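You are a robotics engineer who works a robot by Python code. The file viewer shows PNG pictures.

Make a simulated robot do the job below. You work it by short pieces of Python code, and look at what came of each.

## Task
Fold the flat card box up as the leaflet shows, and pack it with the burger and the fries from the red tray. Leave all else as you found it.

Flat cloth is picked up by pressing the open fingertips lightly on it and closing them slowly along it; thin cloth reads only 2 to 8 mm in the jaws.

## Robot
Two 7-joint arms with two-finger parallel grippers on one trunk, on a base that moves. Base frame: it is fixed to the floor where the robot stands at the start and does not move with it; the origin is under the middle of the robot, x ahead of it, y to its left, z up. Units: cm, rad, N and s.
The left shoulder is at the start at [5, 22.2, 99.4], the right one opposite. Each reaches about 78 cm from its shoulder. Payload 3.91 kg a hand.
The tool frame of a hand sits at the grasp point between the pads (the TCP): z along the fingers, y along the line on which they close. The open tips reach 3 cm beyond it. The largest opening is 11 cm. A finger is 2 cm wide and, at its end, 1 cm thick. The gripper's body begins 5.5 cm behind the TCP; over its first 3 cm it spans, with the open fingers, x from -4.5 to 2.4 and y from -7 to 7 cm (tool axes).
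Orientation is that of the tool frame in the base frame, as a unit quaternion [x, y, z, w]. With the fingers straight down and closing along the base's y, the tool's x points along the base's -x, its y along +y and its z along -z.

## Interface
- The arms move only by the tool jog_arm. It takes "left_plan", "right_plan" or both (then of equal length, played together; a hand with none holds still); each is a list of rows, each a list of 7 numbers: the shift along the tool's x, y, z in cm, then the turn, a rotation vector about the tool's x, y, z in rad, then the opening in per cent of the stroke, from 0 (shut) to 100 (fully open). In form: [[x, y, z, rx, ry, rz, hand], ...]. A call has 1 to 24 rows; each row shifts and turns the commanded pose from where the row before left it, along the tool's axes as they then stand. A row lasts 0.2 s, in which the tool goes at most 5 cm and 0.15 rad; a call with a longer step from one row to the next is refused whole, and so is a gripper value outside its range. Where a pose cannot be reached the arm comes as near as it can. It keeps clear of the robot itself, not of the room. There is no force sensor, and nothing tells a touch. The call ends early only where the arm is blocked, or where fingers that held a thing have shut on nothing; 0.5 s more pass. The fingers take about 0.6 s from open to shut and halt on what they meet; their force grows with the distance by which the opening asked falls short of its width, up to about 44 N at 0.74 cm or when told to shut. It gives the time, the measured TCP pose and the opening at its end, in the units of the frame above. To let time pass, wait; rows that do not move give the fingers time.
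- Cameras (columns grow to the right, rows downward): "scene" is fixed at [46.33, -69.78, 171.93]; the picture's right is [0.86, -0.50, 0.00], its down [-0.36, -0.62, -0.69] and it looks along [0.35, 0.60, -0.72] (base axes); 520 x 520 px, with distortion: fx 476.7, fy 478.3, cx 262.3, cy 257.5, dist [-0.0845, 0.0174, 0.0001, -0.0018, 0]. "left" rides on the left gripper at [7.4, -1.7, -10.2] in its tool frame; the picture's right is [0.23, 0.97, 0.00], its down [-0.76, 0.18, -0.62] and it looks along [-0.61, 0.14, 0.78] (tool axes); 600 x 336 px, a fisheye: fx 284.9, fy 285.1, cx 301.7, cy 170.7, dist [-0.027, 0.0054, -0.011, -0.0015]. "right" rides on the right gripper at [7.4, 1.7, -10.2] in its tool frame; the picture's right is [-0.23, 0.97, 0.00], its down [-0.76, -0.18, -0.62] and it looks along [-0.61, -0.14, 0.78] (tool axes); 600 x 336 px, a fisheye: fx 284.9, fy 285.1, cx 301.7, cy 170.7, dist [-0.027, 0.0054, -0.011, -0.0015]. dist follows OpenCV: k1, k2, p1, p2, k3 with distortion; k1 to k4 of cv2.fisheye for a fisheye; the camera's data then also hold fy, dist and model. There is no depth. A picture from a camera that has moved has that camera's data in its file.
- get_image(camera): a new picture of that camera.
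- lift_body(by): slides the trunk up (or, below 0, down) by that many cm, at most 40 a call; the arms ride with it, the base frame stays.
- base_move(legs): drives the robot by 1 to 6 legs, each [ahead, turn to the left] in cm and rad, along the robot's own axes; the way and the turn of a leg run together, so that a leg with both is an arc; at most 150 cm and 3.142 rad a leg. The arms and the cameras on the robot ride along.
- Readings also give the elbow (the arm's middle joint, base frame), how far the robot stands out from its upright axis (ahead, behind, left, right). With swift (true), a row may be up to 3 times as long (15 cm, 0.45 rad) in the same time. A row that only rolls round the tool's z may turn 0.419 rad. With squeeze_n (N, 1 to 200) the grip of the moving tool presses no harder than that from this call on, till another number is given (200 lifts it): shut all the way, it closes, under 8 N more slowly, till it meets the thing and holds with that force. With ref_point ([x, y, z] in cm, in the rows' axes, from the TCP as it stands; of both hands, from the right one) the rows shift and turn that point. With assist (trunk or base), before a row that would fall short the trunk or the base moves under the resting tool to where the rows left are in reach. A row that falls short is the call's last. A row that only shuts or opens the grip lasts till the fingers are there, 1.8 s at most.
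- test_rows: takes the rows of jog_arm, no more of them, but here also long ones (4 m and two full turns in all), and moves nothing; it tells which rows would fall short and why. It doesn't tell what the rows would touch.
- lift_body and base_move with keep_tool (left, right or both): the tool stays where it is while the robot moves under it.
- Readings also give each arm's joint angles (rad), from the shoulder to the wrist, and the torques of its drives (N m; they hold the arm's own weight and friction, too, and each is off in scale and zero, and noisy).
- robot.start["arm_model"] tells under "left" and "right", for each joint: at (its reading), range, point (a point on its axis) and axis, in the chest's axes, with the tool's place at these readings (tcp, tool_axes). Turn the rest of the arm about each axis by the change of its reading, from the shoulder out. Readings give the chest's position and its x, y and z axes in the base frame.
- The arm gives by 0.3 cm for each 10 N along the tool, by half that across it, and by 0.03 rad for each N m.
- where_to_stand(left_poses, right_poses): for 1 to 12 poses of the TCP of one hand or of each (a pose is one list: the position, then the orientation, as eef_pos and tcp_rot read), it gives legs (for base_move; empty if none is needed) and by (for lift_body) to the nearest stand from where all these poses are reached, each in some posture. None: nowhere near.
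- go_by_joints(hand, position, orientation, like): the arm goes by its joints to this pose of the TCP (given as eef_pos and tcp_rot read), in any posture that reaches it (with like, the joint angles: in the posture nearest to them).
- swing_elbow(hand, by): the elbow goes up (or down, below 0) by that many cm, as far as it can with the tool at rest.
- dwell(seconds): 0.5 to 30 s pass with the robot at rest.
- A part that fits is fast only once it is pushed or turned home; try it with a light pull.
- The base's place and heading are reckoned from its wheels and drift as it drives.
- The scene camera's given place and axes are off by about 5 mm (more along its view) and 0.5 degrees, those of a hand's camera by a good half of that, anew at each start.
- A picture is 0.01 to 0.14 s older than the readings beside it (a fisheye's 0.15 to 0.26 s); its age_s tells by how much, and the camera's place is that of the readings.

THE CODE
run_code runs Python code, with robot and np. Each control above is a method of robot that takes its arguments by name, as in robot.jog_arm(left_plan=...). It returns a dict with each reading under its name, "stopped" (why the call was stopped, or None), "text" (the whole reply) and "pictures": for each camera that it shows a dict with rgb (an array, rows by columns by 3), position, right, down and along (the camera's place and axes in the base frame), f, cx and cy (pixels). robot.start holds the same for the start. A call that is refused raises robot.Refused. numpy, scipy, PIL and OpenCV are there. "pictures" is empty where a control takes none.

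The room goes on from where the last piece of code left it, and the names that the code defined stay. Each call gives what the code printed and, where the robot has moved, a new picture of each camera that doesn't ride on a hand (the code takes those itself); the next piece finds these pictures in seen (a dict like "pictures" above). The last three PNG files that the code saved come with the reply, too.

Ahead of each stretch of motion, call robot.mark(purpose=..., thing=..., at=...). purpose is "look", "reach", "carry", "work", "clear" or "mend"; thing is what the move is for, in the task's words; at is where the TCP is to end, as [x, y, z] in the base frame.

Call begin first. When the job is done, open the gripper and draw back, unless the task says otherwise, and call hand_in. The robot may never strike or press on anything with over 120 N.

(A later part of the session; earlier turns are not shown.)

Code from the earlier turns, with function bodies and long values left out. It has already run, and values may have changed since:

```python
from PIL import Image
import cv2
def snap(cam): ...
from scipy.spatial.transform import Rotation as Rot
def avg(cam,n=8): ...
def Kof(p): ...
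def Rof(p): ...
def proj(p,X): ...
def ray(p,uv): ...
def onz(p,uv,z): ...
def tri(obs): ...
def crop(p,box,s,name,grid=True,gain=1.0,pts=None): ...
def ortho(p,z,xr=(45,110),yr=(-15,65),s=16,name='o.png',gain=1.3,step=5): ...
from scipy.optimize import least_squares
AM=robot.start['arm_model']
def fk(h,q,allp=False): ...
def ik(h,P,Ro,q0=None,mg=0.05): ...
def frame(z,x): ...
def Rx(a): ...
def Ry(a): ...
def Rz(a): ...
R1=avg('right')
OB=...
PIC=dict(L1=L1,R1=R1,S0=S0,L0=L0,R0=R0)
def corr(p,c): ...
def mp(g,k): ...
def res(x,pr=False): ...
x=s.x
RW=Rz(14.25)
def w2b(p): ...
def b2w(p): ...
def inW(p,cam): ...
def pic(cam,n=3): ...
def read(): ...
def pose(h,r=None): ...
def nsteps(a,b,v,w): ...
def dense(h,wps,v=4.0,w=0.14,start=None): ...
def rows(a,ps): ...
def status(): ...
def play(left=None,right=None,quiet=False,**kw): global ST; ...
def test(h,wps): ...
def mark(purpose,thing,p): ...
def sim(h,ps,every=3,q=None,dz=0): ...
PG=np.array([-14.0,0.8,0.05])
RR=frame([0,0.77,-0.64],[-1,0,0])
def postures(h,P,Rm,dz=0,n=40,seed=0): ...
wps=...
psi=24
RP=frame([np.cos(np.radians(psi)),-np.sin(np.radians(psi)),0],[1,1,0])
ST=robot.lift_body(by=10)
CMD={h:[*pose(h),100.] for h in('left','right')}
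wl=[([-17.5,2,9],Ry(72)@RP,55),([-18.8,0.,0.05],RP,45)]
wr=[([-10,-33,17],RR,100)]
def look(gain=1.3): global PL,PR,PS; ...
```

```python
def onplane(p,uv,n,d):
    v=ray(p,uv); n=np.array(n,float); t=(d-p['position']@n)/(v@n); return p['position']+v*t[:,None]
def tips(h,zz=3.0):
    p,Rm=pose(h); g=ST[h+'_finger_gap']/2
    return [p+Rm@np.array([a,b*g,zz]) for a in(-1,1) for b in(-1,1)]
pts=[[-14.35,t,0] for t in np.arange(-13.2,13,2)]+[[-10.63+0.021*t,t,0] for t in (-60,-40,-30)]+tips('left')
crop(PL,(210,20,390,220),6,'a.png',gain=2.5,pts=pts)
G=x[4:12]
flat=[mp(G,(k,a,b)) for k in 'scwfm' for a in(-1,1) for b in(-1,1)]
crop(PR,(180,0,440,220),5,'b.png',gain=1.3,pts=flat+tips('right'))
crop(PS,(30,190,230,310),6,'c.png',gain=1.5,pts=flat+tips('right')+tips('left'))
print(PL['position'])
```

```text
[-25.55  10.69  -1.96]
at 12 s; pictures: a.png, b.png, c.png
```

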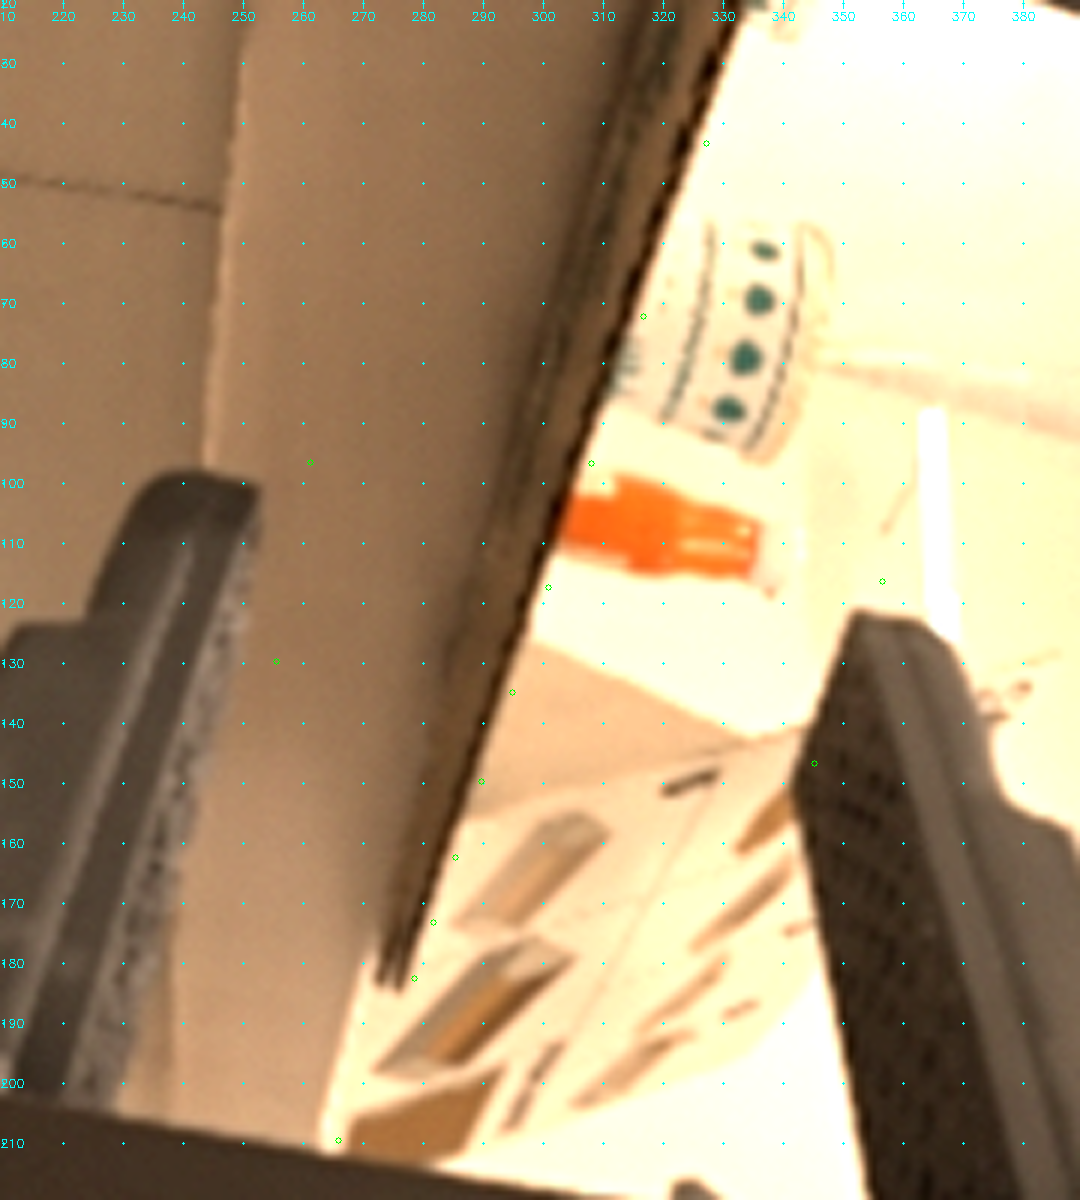

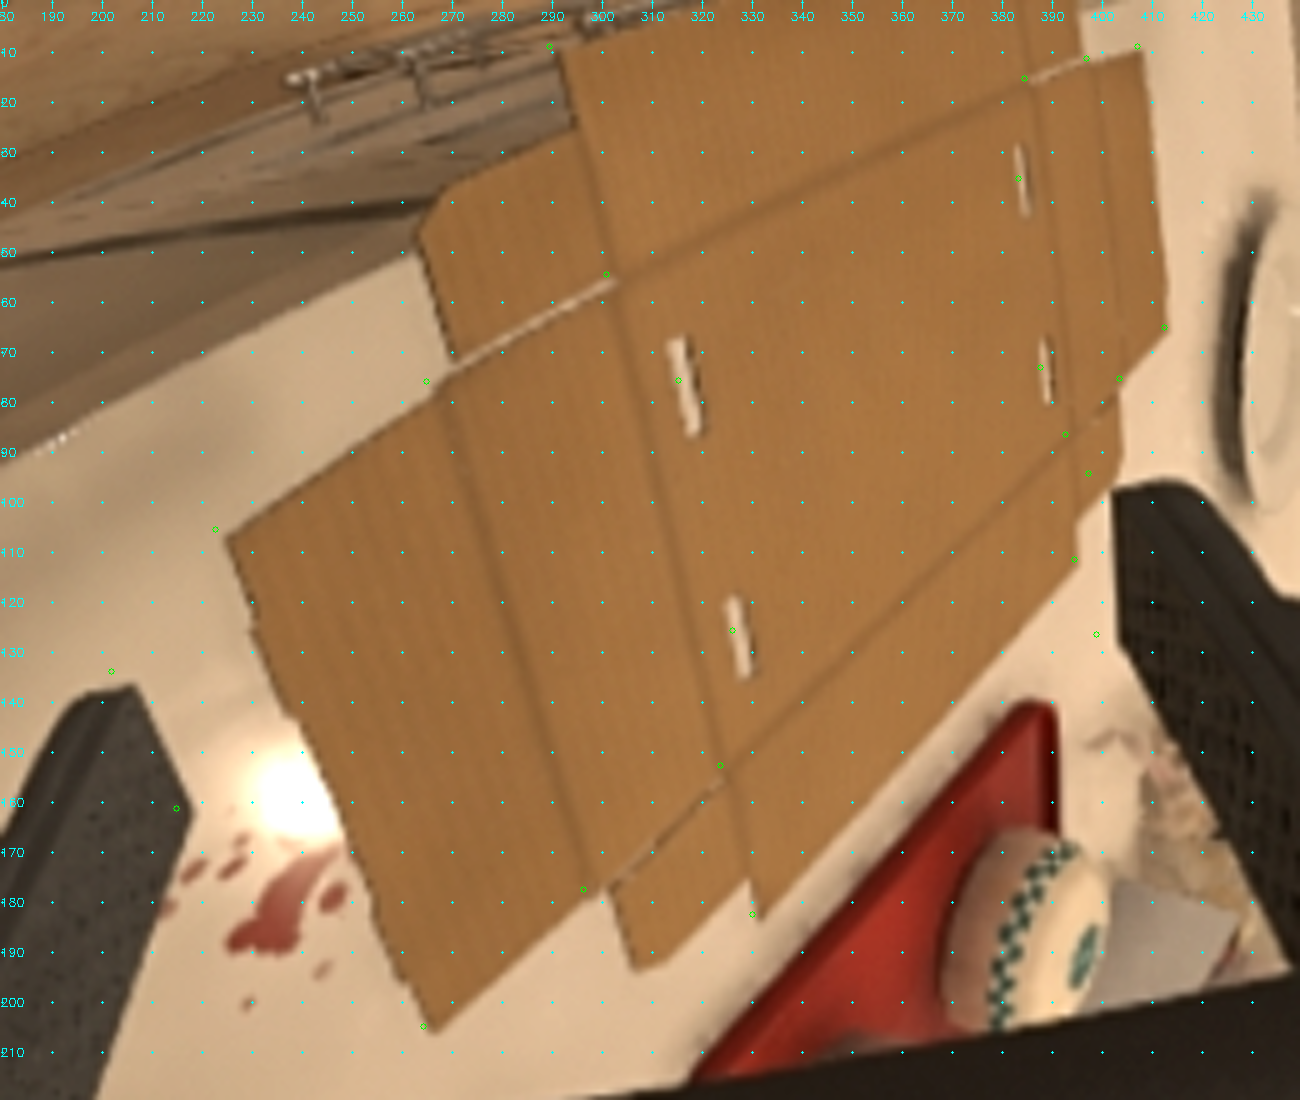

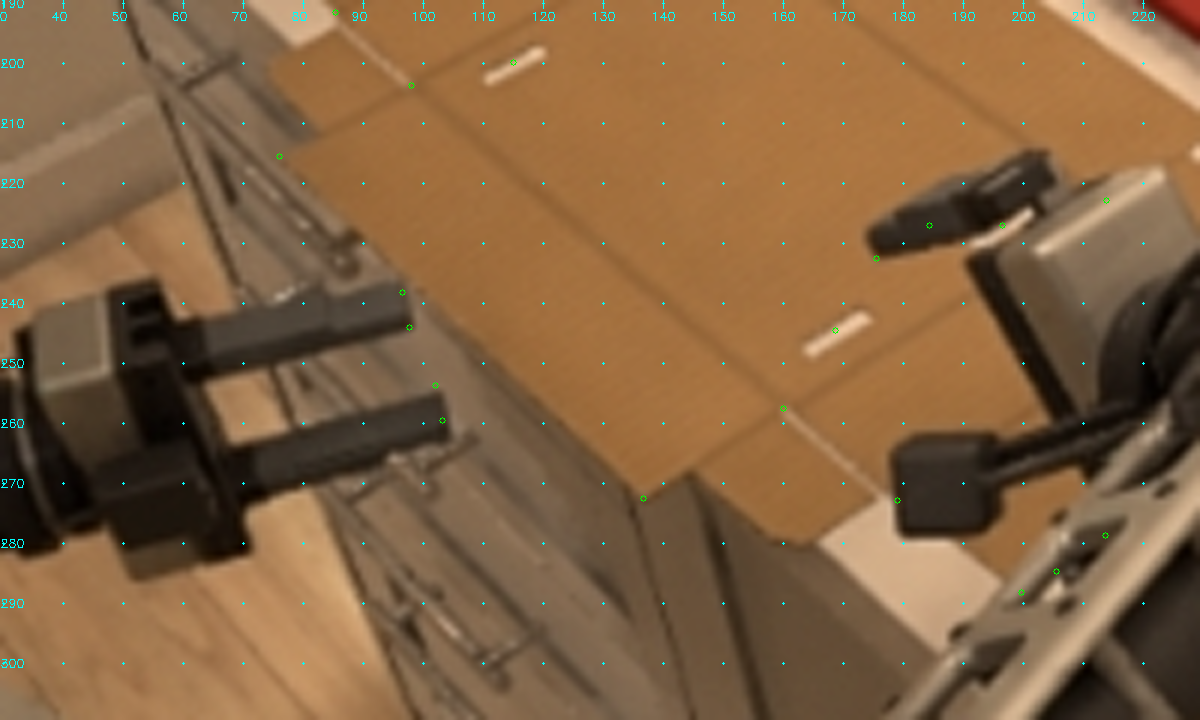

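```python
L2=snap('left');R2=snap('right'); PIC.update(L2=L2,R2=R2); ST2=ST
OB['R2']={('s',-1,-1):(316.8,77),('s',1,-1):(327.7,127),('c',-1,-1):(302.6,55.6),('c',1,-1):(325,154.6),('c',-1,1):(385.6,15.6),('f',-1,-1):(224.6,107),('f',1,-1):(266.4,206.4),('w',1,-1):(331.4,184.4),('w',-1,-1):(291.2,10),('f',1,1):(413.4,65.4),('f',-1,1):(408,9.6),('s',-1,1):(384.2,35.6),('s',1,1):(388.8,73.8)}
OB['L2']={('w',-1,-1):(276.6,185)}
def tipsb(h,r,gap,zz,wx):
    p=np.array(r[h+'_eef_pos']);Rm=Rot.from_quat(r[h+'_tcp_rot']).as_matrix()
    return np.array([p+Rm@np.array([a*wx,b*gap/2,zz]) for a in(-1,1) for b in(-1,1)])
def res2(x,pr=False):
    o=res(x[:33],pr); zz,wx,dg=x[33:36]
    e1=proj(corr(L2,x[12:18]),tipsb('left',ST2,5.09+dg,zz,wx))-[[247.5,133],[341.5,151],[252.8,100],[352,120.5]]
    e2=proj(corr(R2,x[18:24]),tipsb('right',ST2,11.0,zz,wx))-[[218.3,162],[403,128],[206.6,136.2],[401.6,97.6]]
    e3=proj(corr(L2,x[12:18]),tipsb('left',ST2,11.0,zz,wx))-[[197.5,122],[387.6,159],[198.5,91.5],[400.5,133]]
    if pr: print(e1,e2,e3)
    return np.r_[o,e1.ravel()/1,e2.ravel()/.7,e3.ravel()/.7,(zz-3)/.15,(wx-1)/.1,dg/.2]
s=least_squares(res2,np.r_[x[:33],3,1,0]); x2=s.x; res2(x2,1); sd=np.sqrt(np.diag(np.linalg.inv(s.jac.T@s.jac)))
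print(x2[:12],sd[:12]); 
for i in (12,18,24): print(x2[i:i+3],np.degrees(x2[i+3:i+6]))
print(x2[30:])
```

```text
L1 0.2639095637762998
R1 0.43436766076477323
S0 0.21719225361491692
L0 0.4892163404722202
R0 0.44484384902683777
R2 0.44944075574218956
L2 0.32420682713617777
[[ 0.88 -0.93]
 [ 0.4  -1.4 ]
 [ 0.22  0.53]
 [ 0.52  0.01]] [[ 2.1   0.49]
 [ 0.23 -0.18]
 [ 1.63  0.53]
 [ 0.21  0.1 ]] [[ 0.27  1.56]
 [ 0.15  0.06]
 [ 0.52  0.52]
 [-0.09 -0.86]]
[68.73 20.38 92.05 14.09  8.1  13.32  6.39  4.2  11.44  7.46 26.6  20.05] [0.03 0.02 0.02 0.07 0.02 0.02 0.02 0.02 0.02 0.02 0.03 0.03]
[ 0.24  0.04 -0.15] [ 0.27  0.43 -0.27]
[-0.12 -0.05 -0.62] [-0.03  0.12  0.11]
[0.18 0.75 0.95] [ 0.68 -0.3  -0.58]
[ 0.02 -0.12 -0.11  2.67  0.95  0.16]
at 12 s; pictures: none, as the robot has not moved
```

```python
CAL={'left':x2[12:18].copy(),'right':x2[18:24].copy(),'scene':x2[24:30].copy()}; G=x2[4:12].copy()
tmp={h:(w2b(CMD[h][0]),RW@CMD[h][1]) for h in CMD}
O=np.array([68.73,20.38,92.0]); RW=Rz(14.1)
for h in CMD: CMD[h][0]=b2w(tmp[h][0]); CMD[h][1]=RW.T@tmp[h][1]
print('edge',onz(inW(R2,'right'),[(263.5,50),(192,87)],0),onz(inW(R1,'right'),[(272,45.5),(504,28.5)],0))
PG=np.array([-14.1,0.2,0.08])
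mark("reach","flat card box",PG)
play(left=dense('left',[(PG,RP,20,2.5),(PG,RP,0)]))
look()
```

```text
edge [[-10.98 -19.25   0.  ]
 [-11.12 -29.08   0.  ]] [[-11.11 -19.25   0.  ]
 [-10.34  19.29   0.  ]]
left p [-14.26   0.04   0.32] err [-0.16 -0.16  0.24] rot err [ 0.11 -0.04  0.14] gap 0.1 
   q [0.974, 0.442, -2.201, 1.983, -0.972, -1.524, 0.436] tq [8.27, -1.31, 4.78, 4.3, -1.11, -0.46, 0.03] elb [-23.91  31.92  13.79]
right p [-10.07 -32.72  17.01] err [-0.1   0.05  0.01] rot err [-0.1  -0.15 -0.12] gap 10.98 
   q [1.602, 1.449, -1.644, 1.707, -0.707, 1.328, -2.997] tq [5.97, -0.41, 5.47, 0.94, 0.73, -0.09, 0.11] elb [-38.37 -53.35  30.49]
chest [-50.05  -2.06  30.33] t 13.3
at 13 s; pictures: scene, a.png, b.png, c.png
```

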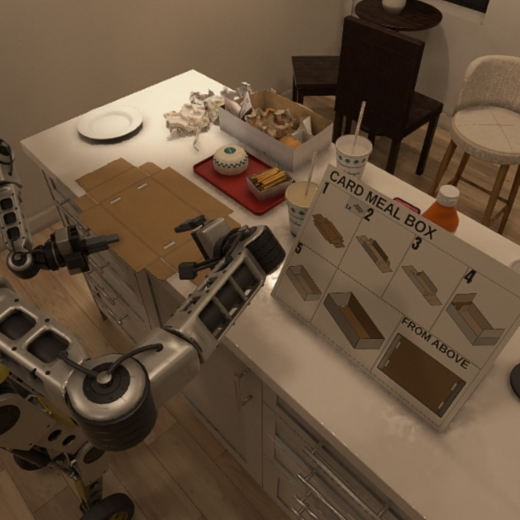

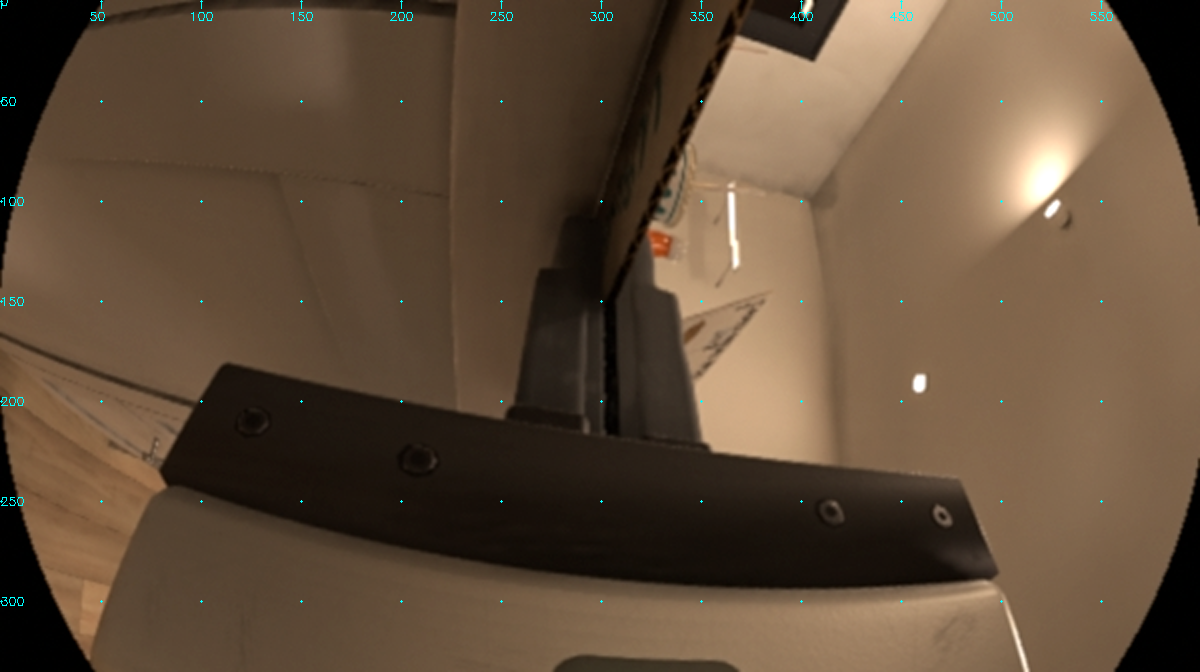

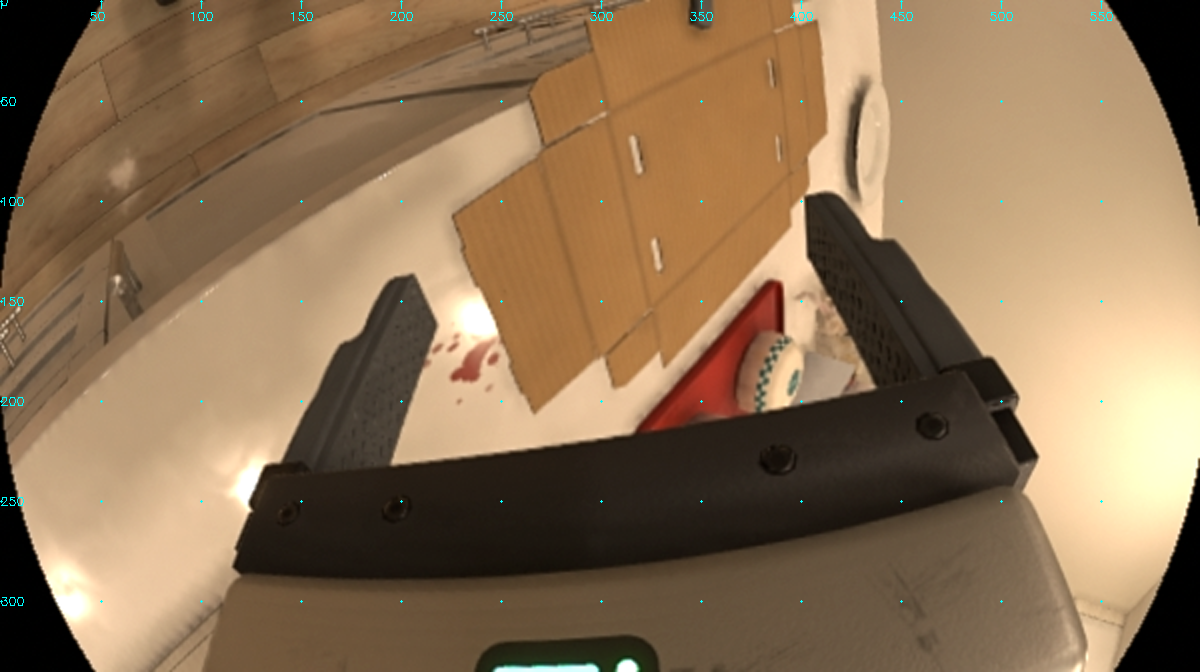

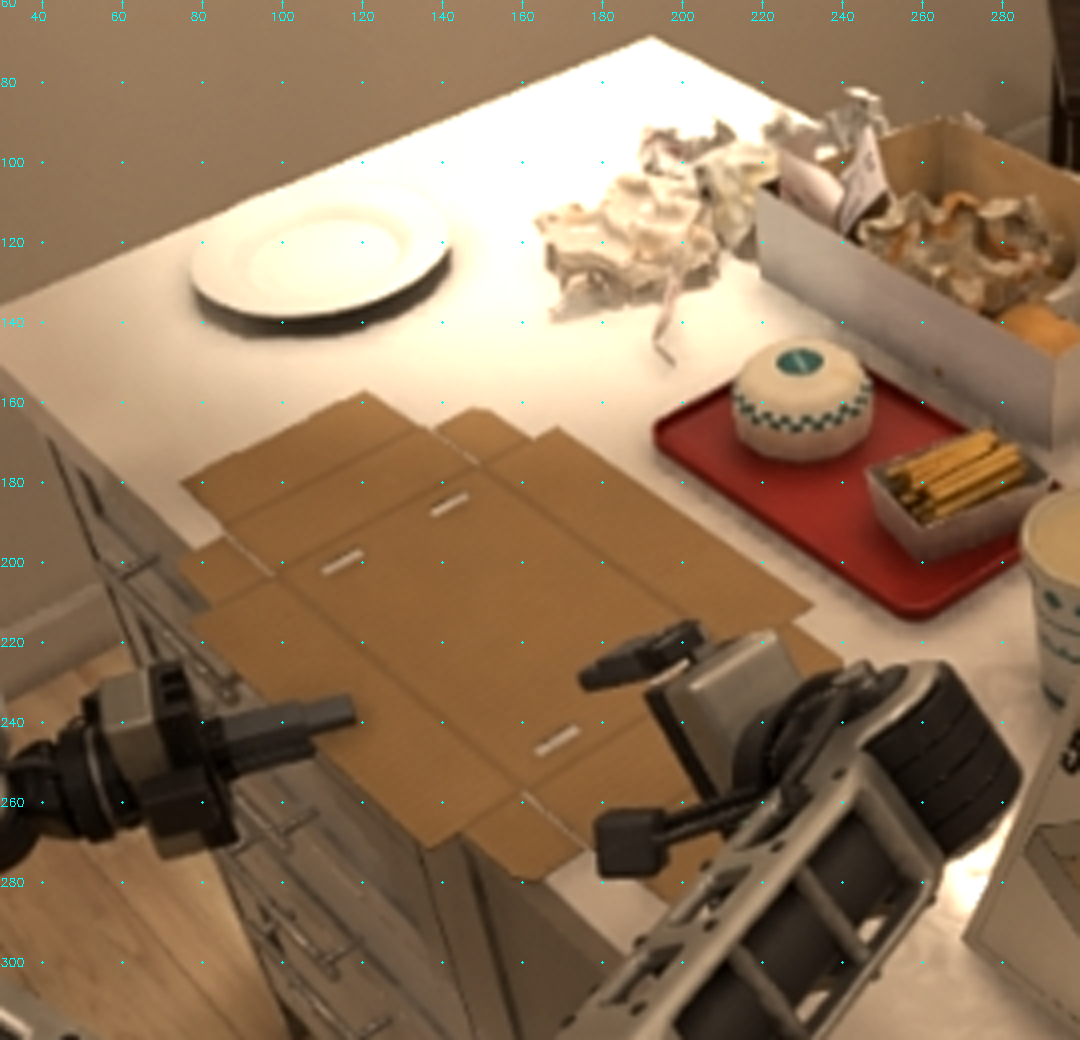

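```python
A_,B_,HW,HE,HF=8.1,13.3,6.4,6.7,6.55
def model(C=(0,0,0),Rb=np.eye(3),an=0,af=0,ears=(0,0,0,0),ends=(0,0),flaps=(0,0)):
    # ears: near-left, near-right, far-left, far-right ; ends: left,right
    P={'floor':np.array([[-A_,-B_,0],[-A_,B_,0],[A_,B_,0],[A_,-B_,0]])}
    T=np.array([0,1.,0]);U=np.array([1.,0,0]);Z=np.array([0,0,1.])
    for su,a,nm in((-1,an,'n'),(1,af,'f')):
        a=np.radians(a); d=su*U*np.cos(a)+Z*np.sin(a); n=-su*U*np.sin(a)+Z*np.cos(a); o=su*A_*U
        P[nm]=np.array([o-B_*T,o+B_*T,o+B_*T+HW*d,o-B_*T+HW*d])
        for st,k in((1,'l'),(-1,'r')):
            e=np.radians(ears[(su>0)*2+(st<0)]); g=st*T*np.cos(e)+n*np.sin(e); c=o+st*B_*T
            P['e'+nm+k]=np.array([c+.15*d,c+.15*d+5.9*g,c+3.7*d+5.9*g,c+4.4*d+5.0*g,c+4.4*d])
    for i,(st,k) in enumerate(((1,'l'),(-1,'r'))):
        a=np.radians(ends[i]);b=a+np.radians(flaps[i]);o=st*B_*T;m=o+HE*(st*T*np.cos(a)+Z*np.sin(a));f=m+HF*(st*T*np.cos(b)+Z*np.sin(b))
        P['w'+k]=np.array([o-7.95*U,o+7.95*U,m+7.95*U,m-7.95*U]);P['p'+k]=np.array([m-7.8*U,m+7.8*U,f+7.46*U,f-7.46*U])
        for su in(-1,1): P['s'+k+'nf'[su>0]]=np.array([[su*4.2+a_,st*11.44+b_,0] for a_,b_ in((-1.5,-.4),(1.5,-.4),(1.5,.4),(-1.5,.4))])
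    return {k:np.array(C)+v@Rb.T for k,v in P.items()}
def over(p,M,box,s,name,gain=1.4):
    crop(p,box,s,name,gain=gain); im=np.array(Image.open(name)); ov=im.copy()
    for k,v in M.items():
        pts=np.concatenate([np.linspace(v[i],v[(i+1)%len(v)],8) for i in range(len(v))])
        uv=(proj(p,pts)-box[:2]+.5)*s
        if np.abs(uv).max()<1e4: cv2.polylines(ov,[np.round(uv).astype(np.int32)],True,(0,255,0),1,cv2.LINE_AA)
    Image.fromarray(cv2.addWeighted(ov,.6,im,.4,0)).save(name)
LG=6.16
def hold(uN,zN,th,t=0.2): return (np.array([uN,t,zN])+Ry(th)@np.array([-LG,0,0]),Ry(th)@RP,0)
def lean(uE,phi,th,L=22.6): return hold(uE-L*np.cos(np.radians(phi)),0.05+L*np.sin(np.radians(phi)),th)
wl=[lean(14.3,10,18),lean(14,22,35),lean(13,35,50)]
test('left',wl+[lean(11,55,70),lean(9,70,85),lean(9,70,105,17.3),lean(9,85,118,15.5)])
mark("work","flat card box: far long side",wl[-1][0])
play(left=dense('left',wl))
look()
```

```text
left hand would fall short: row 7 (row 7: the arm is stretched; short by 4.8 cm and 0.192 rad; no clear posture reaches the last pose from here; it does with the base 20.0 cm ahead and 0.0 to the left; with assist the robot looks for a place from which the rows are in reach)
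left p [-9.29  0.34 17.49] err [ 0.19  0.14 -0.24] rot err [-0.13 -0.25 -0.22] gap 0.1 
   q [1.606, 0.641, -1.59, 2.293, 0.864, -1.175, 0.063] tq [9.11, -0.96, 5.98, 0.02, -0.65, 0.16, 0.14] elb [-20.65  36.96  30.88]
right p [-10.08 -32.73  17.01] err [-0.11  0.05  0.01] rot err [-0.1  -0.15 -0.12] gap 10.98 
   q [1.602, 1.449, -1.644, 1.707, -0.707, 1.328, -2.997] tq [5.91, -0.42, 5.57, 0.89, 0.76, -0.09, 0.12] elb [-38.37 -53.35  30.49]
chest [-50.07  -2.05  30.33] t 16.1
at 16 s; pictures: scene, a.png, b.png, c.png
```

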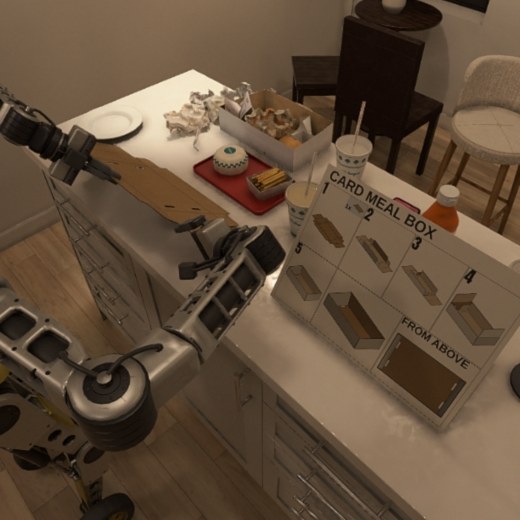

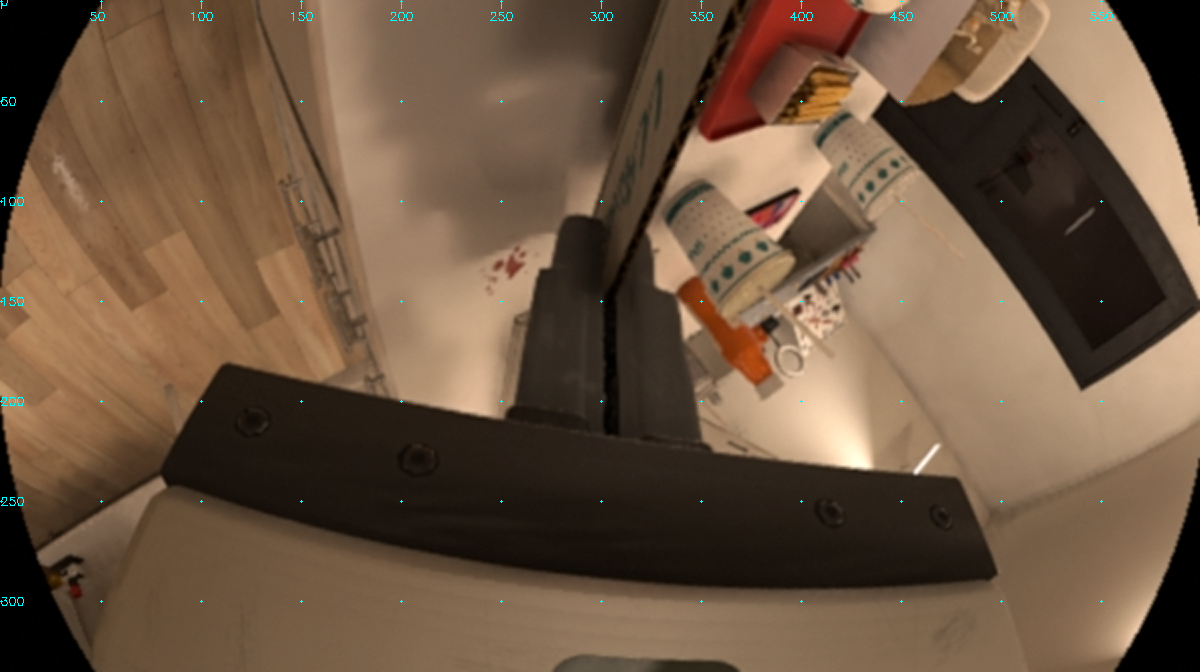

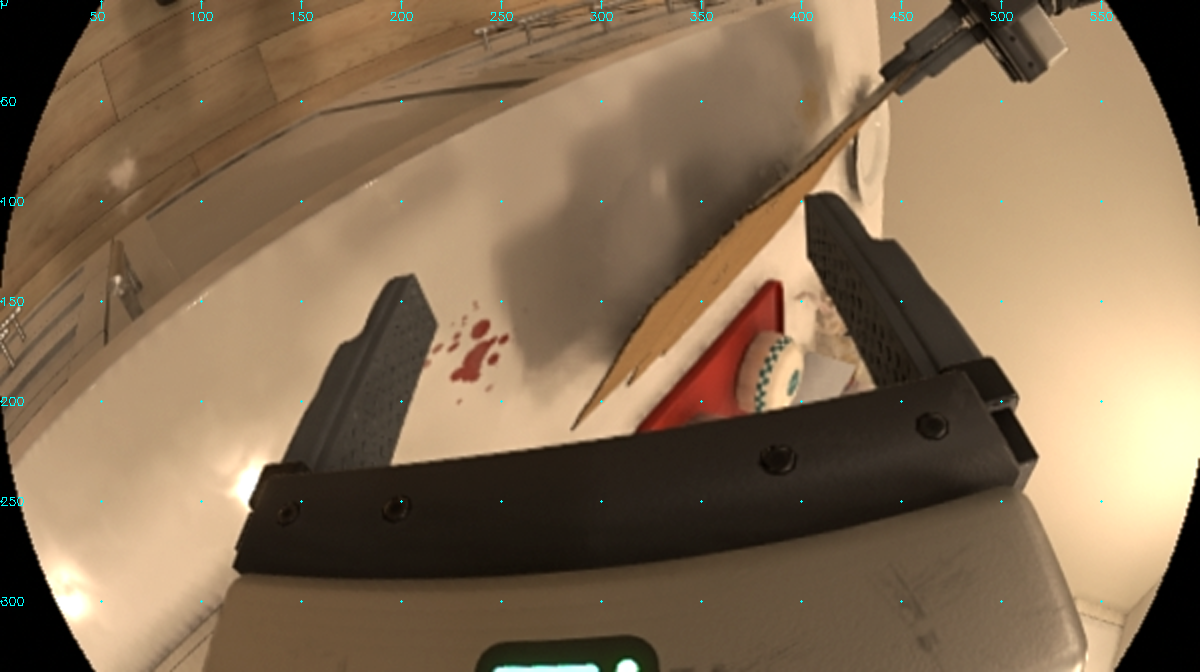

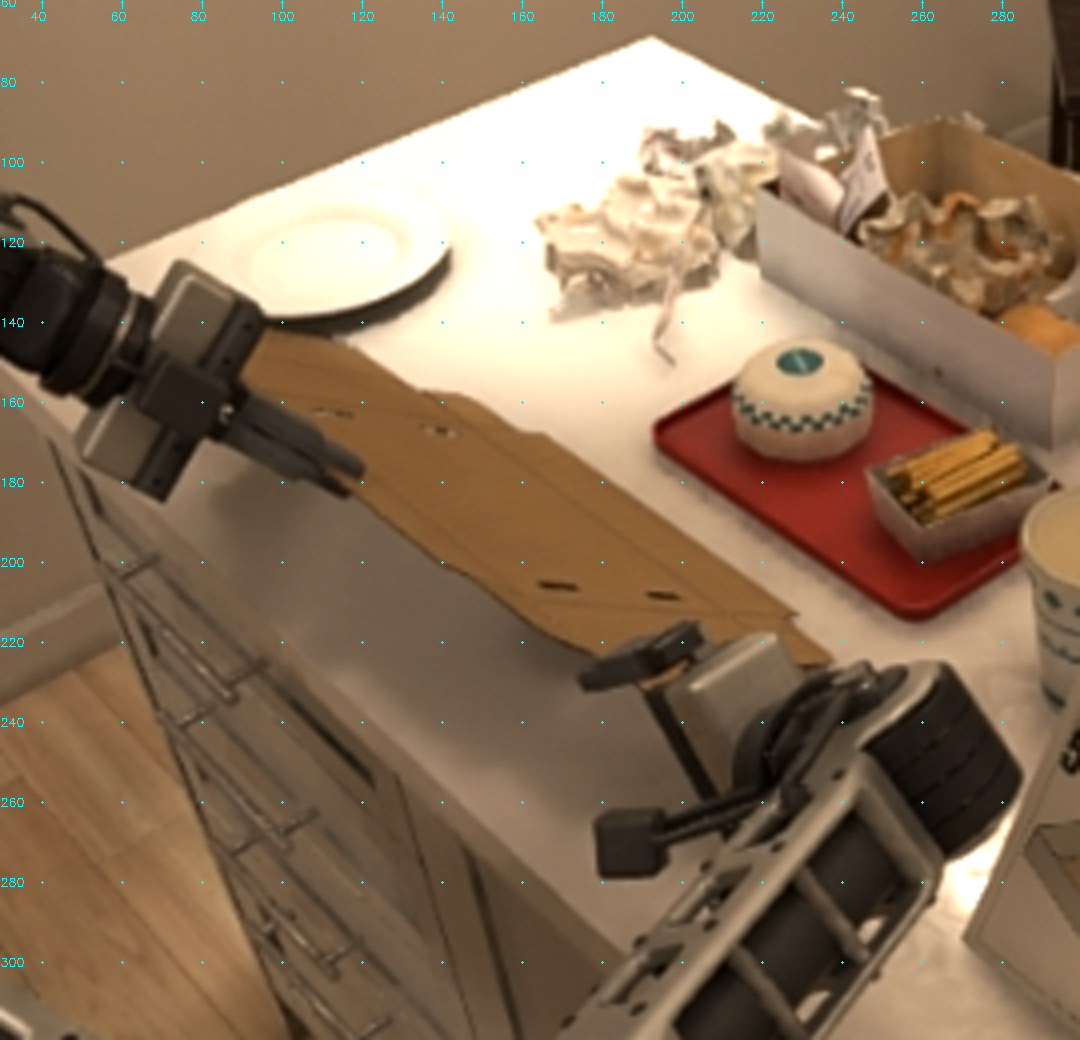

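```python
def held(phi,af,**k):
    p,Rm=pose('left'); D=Rm@RP.T; th=np.degrees(np.arctan2(-D[2,0],D[0,0])); N=p+D@np.array([LG,-0.04,0])
    return model(N+Ry(phi)@np.array([A_,0,0]),Ry(phi),an=th-phi,af=af,**k)
wl=[lean(9,55,72),lean(4.5,72,90),lean(4.5,72,98,21.5)+(0.6,)]
test('left',wl+[lean(4.5,72,105,17.3),lean(4.5,85,118,15.5)])
mark("work","flat card box: far long side",wl[-1][0])
play(left=dense('left',wl))
look(); M=held(83,40); over(PR,M,(150,0,600,300),3,'b.png'); over(PS,M,(30,40,300,300),4,'c.png')
```

```text
left hand would fall short: row 5 (row 5: the arm is stretched; short by 1.6 cm and 0.07 rad; no clear posture reaches the last pose from here; it does with the base 10.0 cm ahead and 0.0 to the left; it does with the tool turned by [0.209, -0.436, 0.192] rad about the base axes; with assist the robot looks for a place from which the rows are in reach)
left p [-1.63  0.15 27.09] err [-0.35 -0.05  0.49] rot err [-0.37 -0.2  -0.06] gap 0.1 
   q [1.733, 0.325, -1.349, 1.237, 1.99, -1.606, -0.564] tq [9.54, -1.22, 3.01, 0.0, -0.84, 0.19, -0.05] elb [-17.35  28.64  35.65]
right p [-10.13 -32.65  17.07] err [-0.16  0.13  0.07] rot err [-0.07 -0.31 -0.05] gap 10.98 
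   q [1.6, 1.449, -1.644, 1.707, -0.707, 1.328, -2.997] tq [5.3, -0.67, 5.62, 0.95, 0.76, -0.15, 0.08] elb [-38.37 -53.35  30.49]
chest [-50.17  -2.02  30.47] t 18.2
at 18 s; pictures: scene, a.png, b.png, c.png
```

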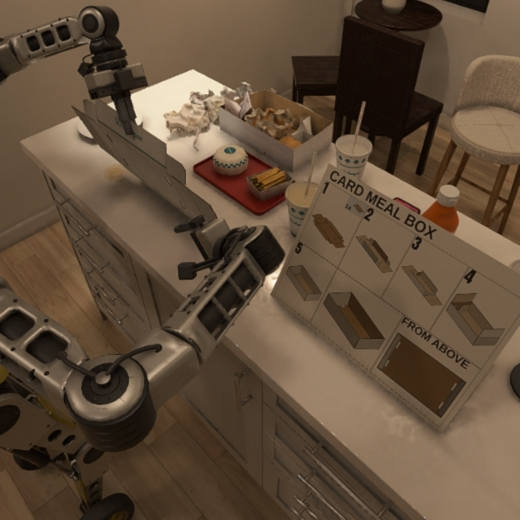

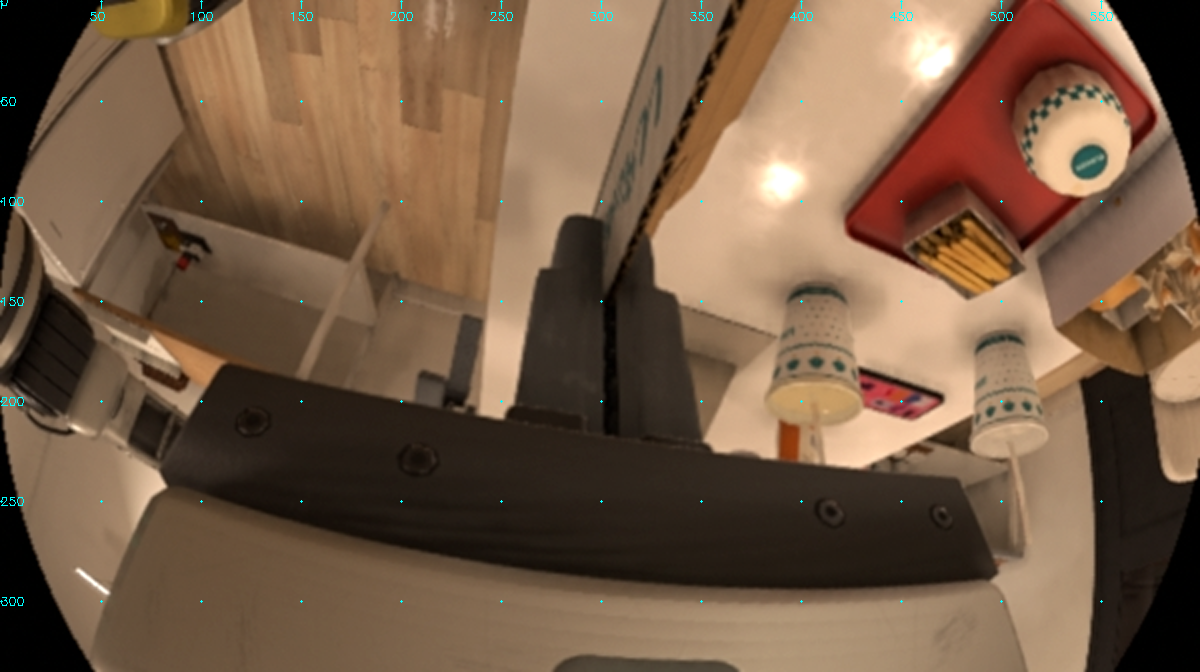

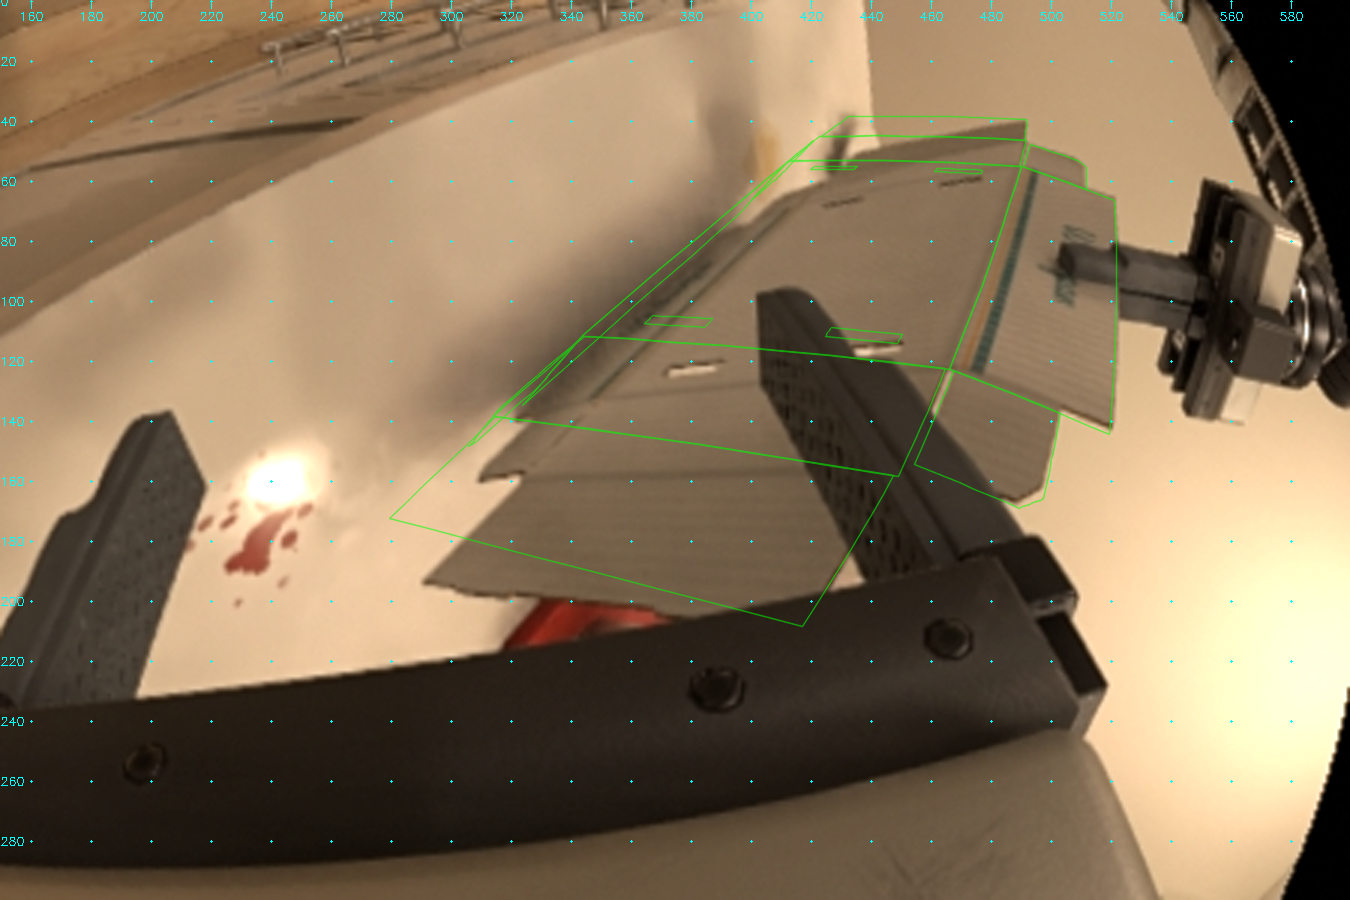

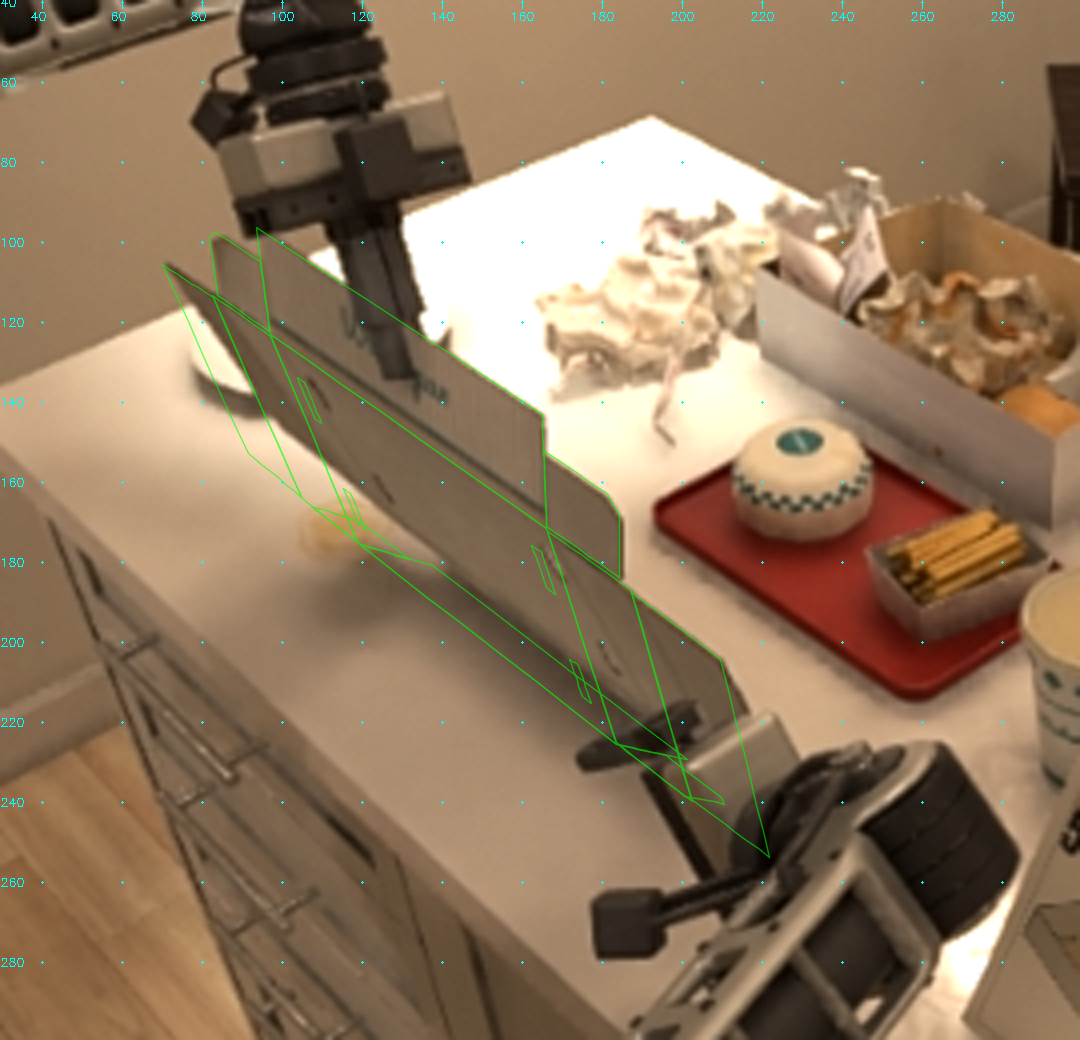

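```python
def f(v):
    M=held(v[0],v[1])
    X=[M['srf'].mean(0),M['slf'].mean(0),M['pr'][2],M['efr'][1],M['f'][3],M['efr'][2]]
    return (proj(PR,X)-[[381,122.3],[430.5,67.5],[290.5,193.5],[324.5,157],[321.5,139],[309,160]]).ravel()
s=least_squares(f,[70,0]);print(s.x,s.fun)
M=held(*s.x); print(M['f']); over(PR,M,(270,40,470,210),6,'b.png',gain=2)
```

```text
[71.91  7.58] [-0.68  0.27 -0.19 -0.59  0.19  0.83  0.58 -0.71 -0.41  0.84 -1.01 -0.26]
[[  2.56 -13.23   5.59]
 [  2.56  13.37   5.59]
 [  5.34  13.37  -0.18]
 [  5.34 -13.23  -0.18]]
at 18 s; pictures: b.png
```

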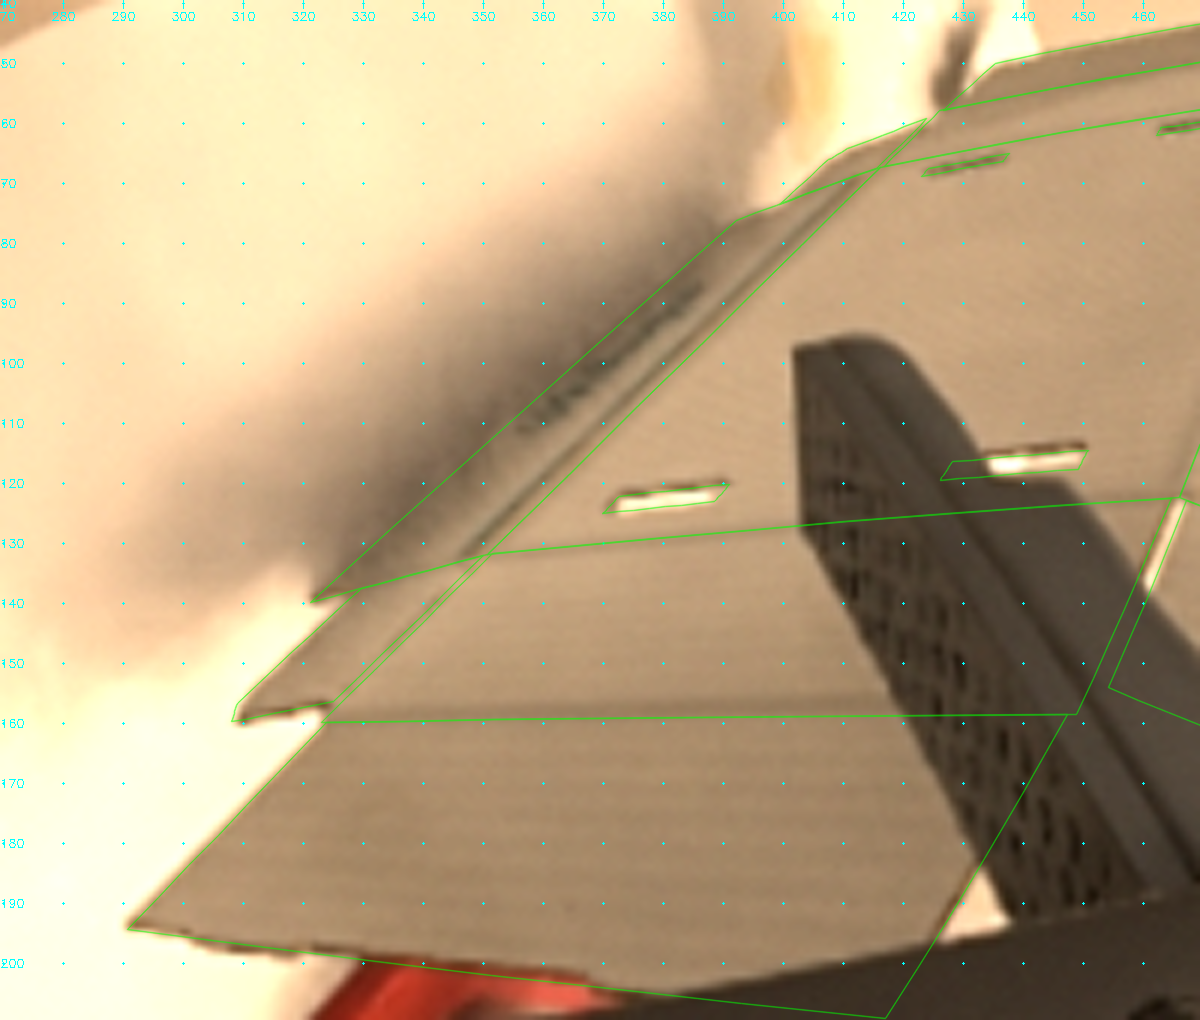

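```python
wl=[lean(5.3,74,98,20.6)+(0.5,)]
mark("work","flat card box: far long side",wl[-1][0])
play(left=dense('left',wl))
look(); M=held(86,50); over(PR,M,(150,0,600,300),3,'b.png'); over(PS,M,(30,40,300,300),4,'c.png')
```

```text
left p [ 0.19  0.13 26.15] err [-0.29 -0.07  0.2 ] rot err [-0.34  0.24 -0.32] gap 0.1 
   q [1.73, 0.29, -1.384, 1.143, 1.993, -1.599, -0.632] tq [12.78, -0.58, 5.09, 0.41, -0.29, 0.34, -0.02] elb [-16.9   27.58  35.36]
right p [-10.1  -32.6   17.07] err [-0.13  0.17  0.07] rot err [-0.1  -0.15 -0.12] gap 10.98 
   q [1.6, 1.449, -1.644, 1.707, -0.707, 1.326, -2.998] tq [6.25, -0.39, 5.4, 0.8, 0.81, -0.11, 0.1] elb [-38.49 -53.49  30.46]
chest [-50.1   -2.02  30.42] t 19.4
at 19 s; pictures: scene, a.png, b.png, c.png
```

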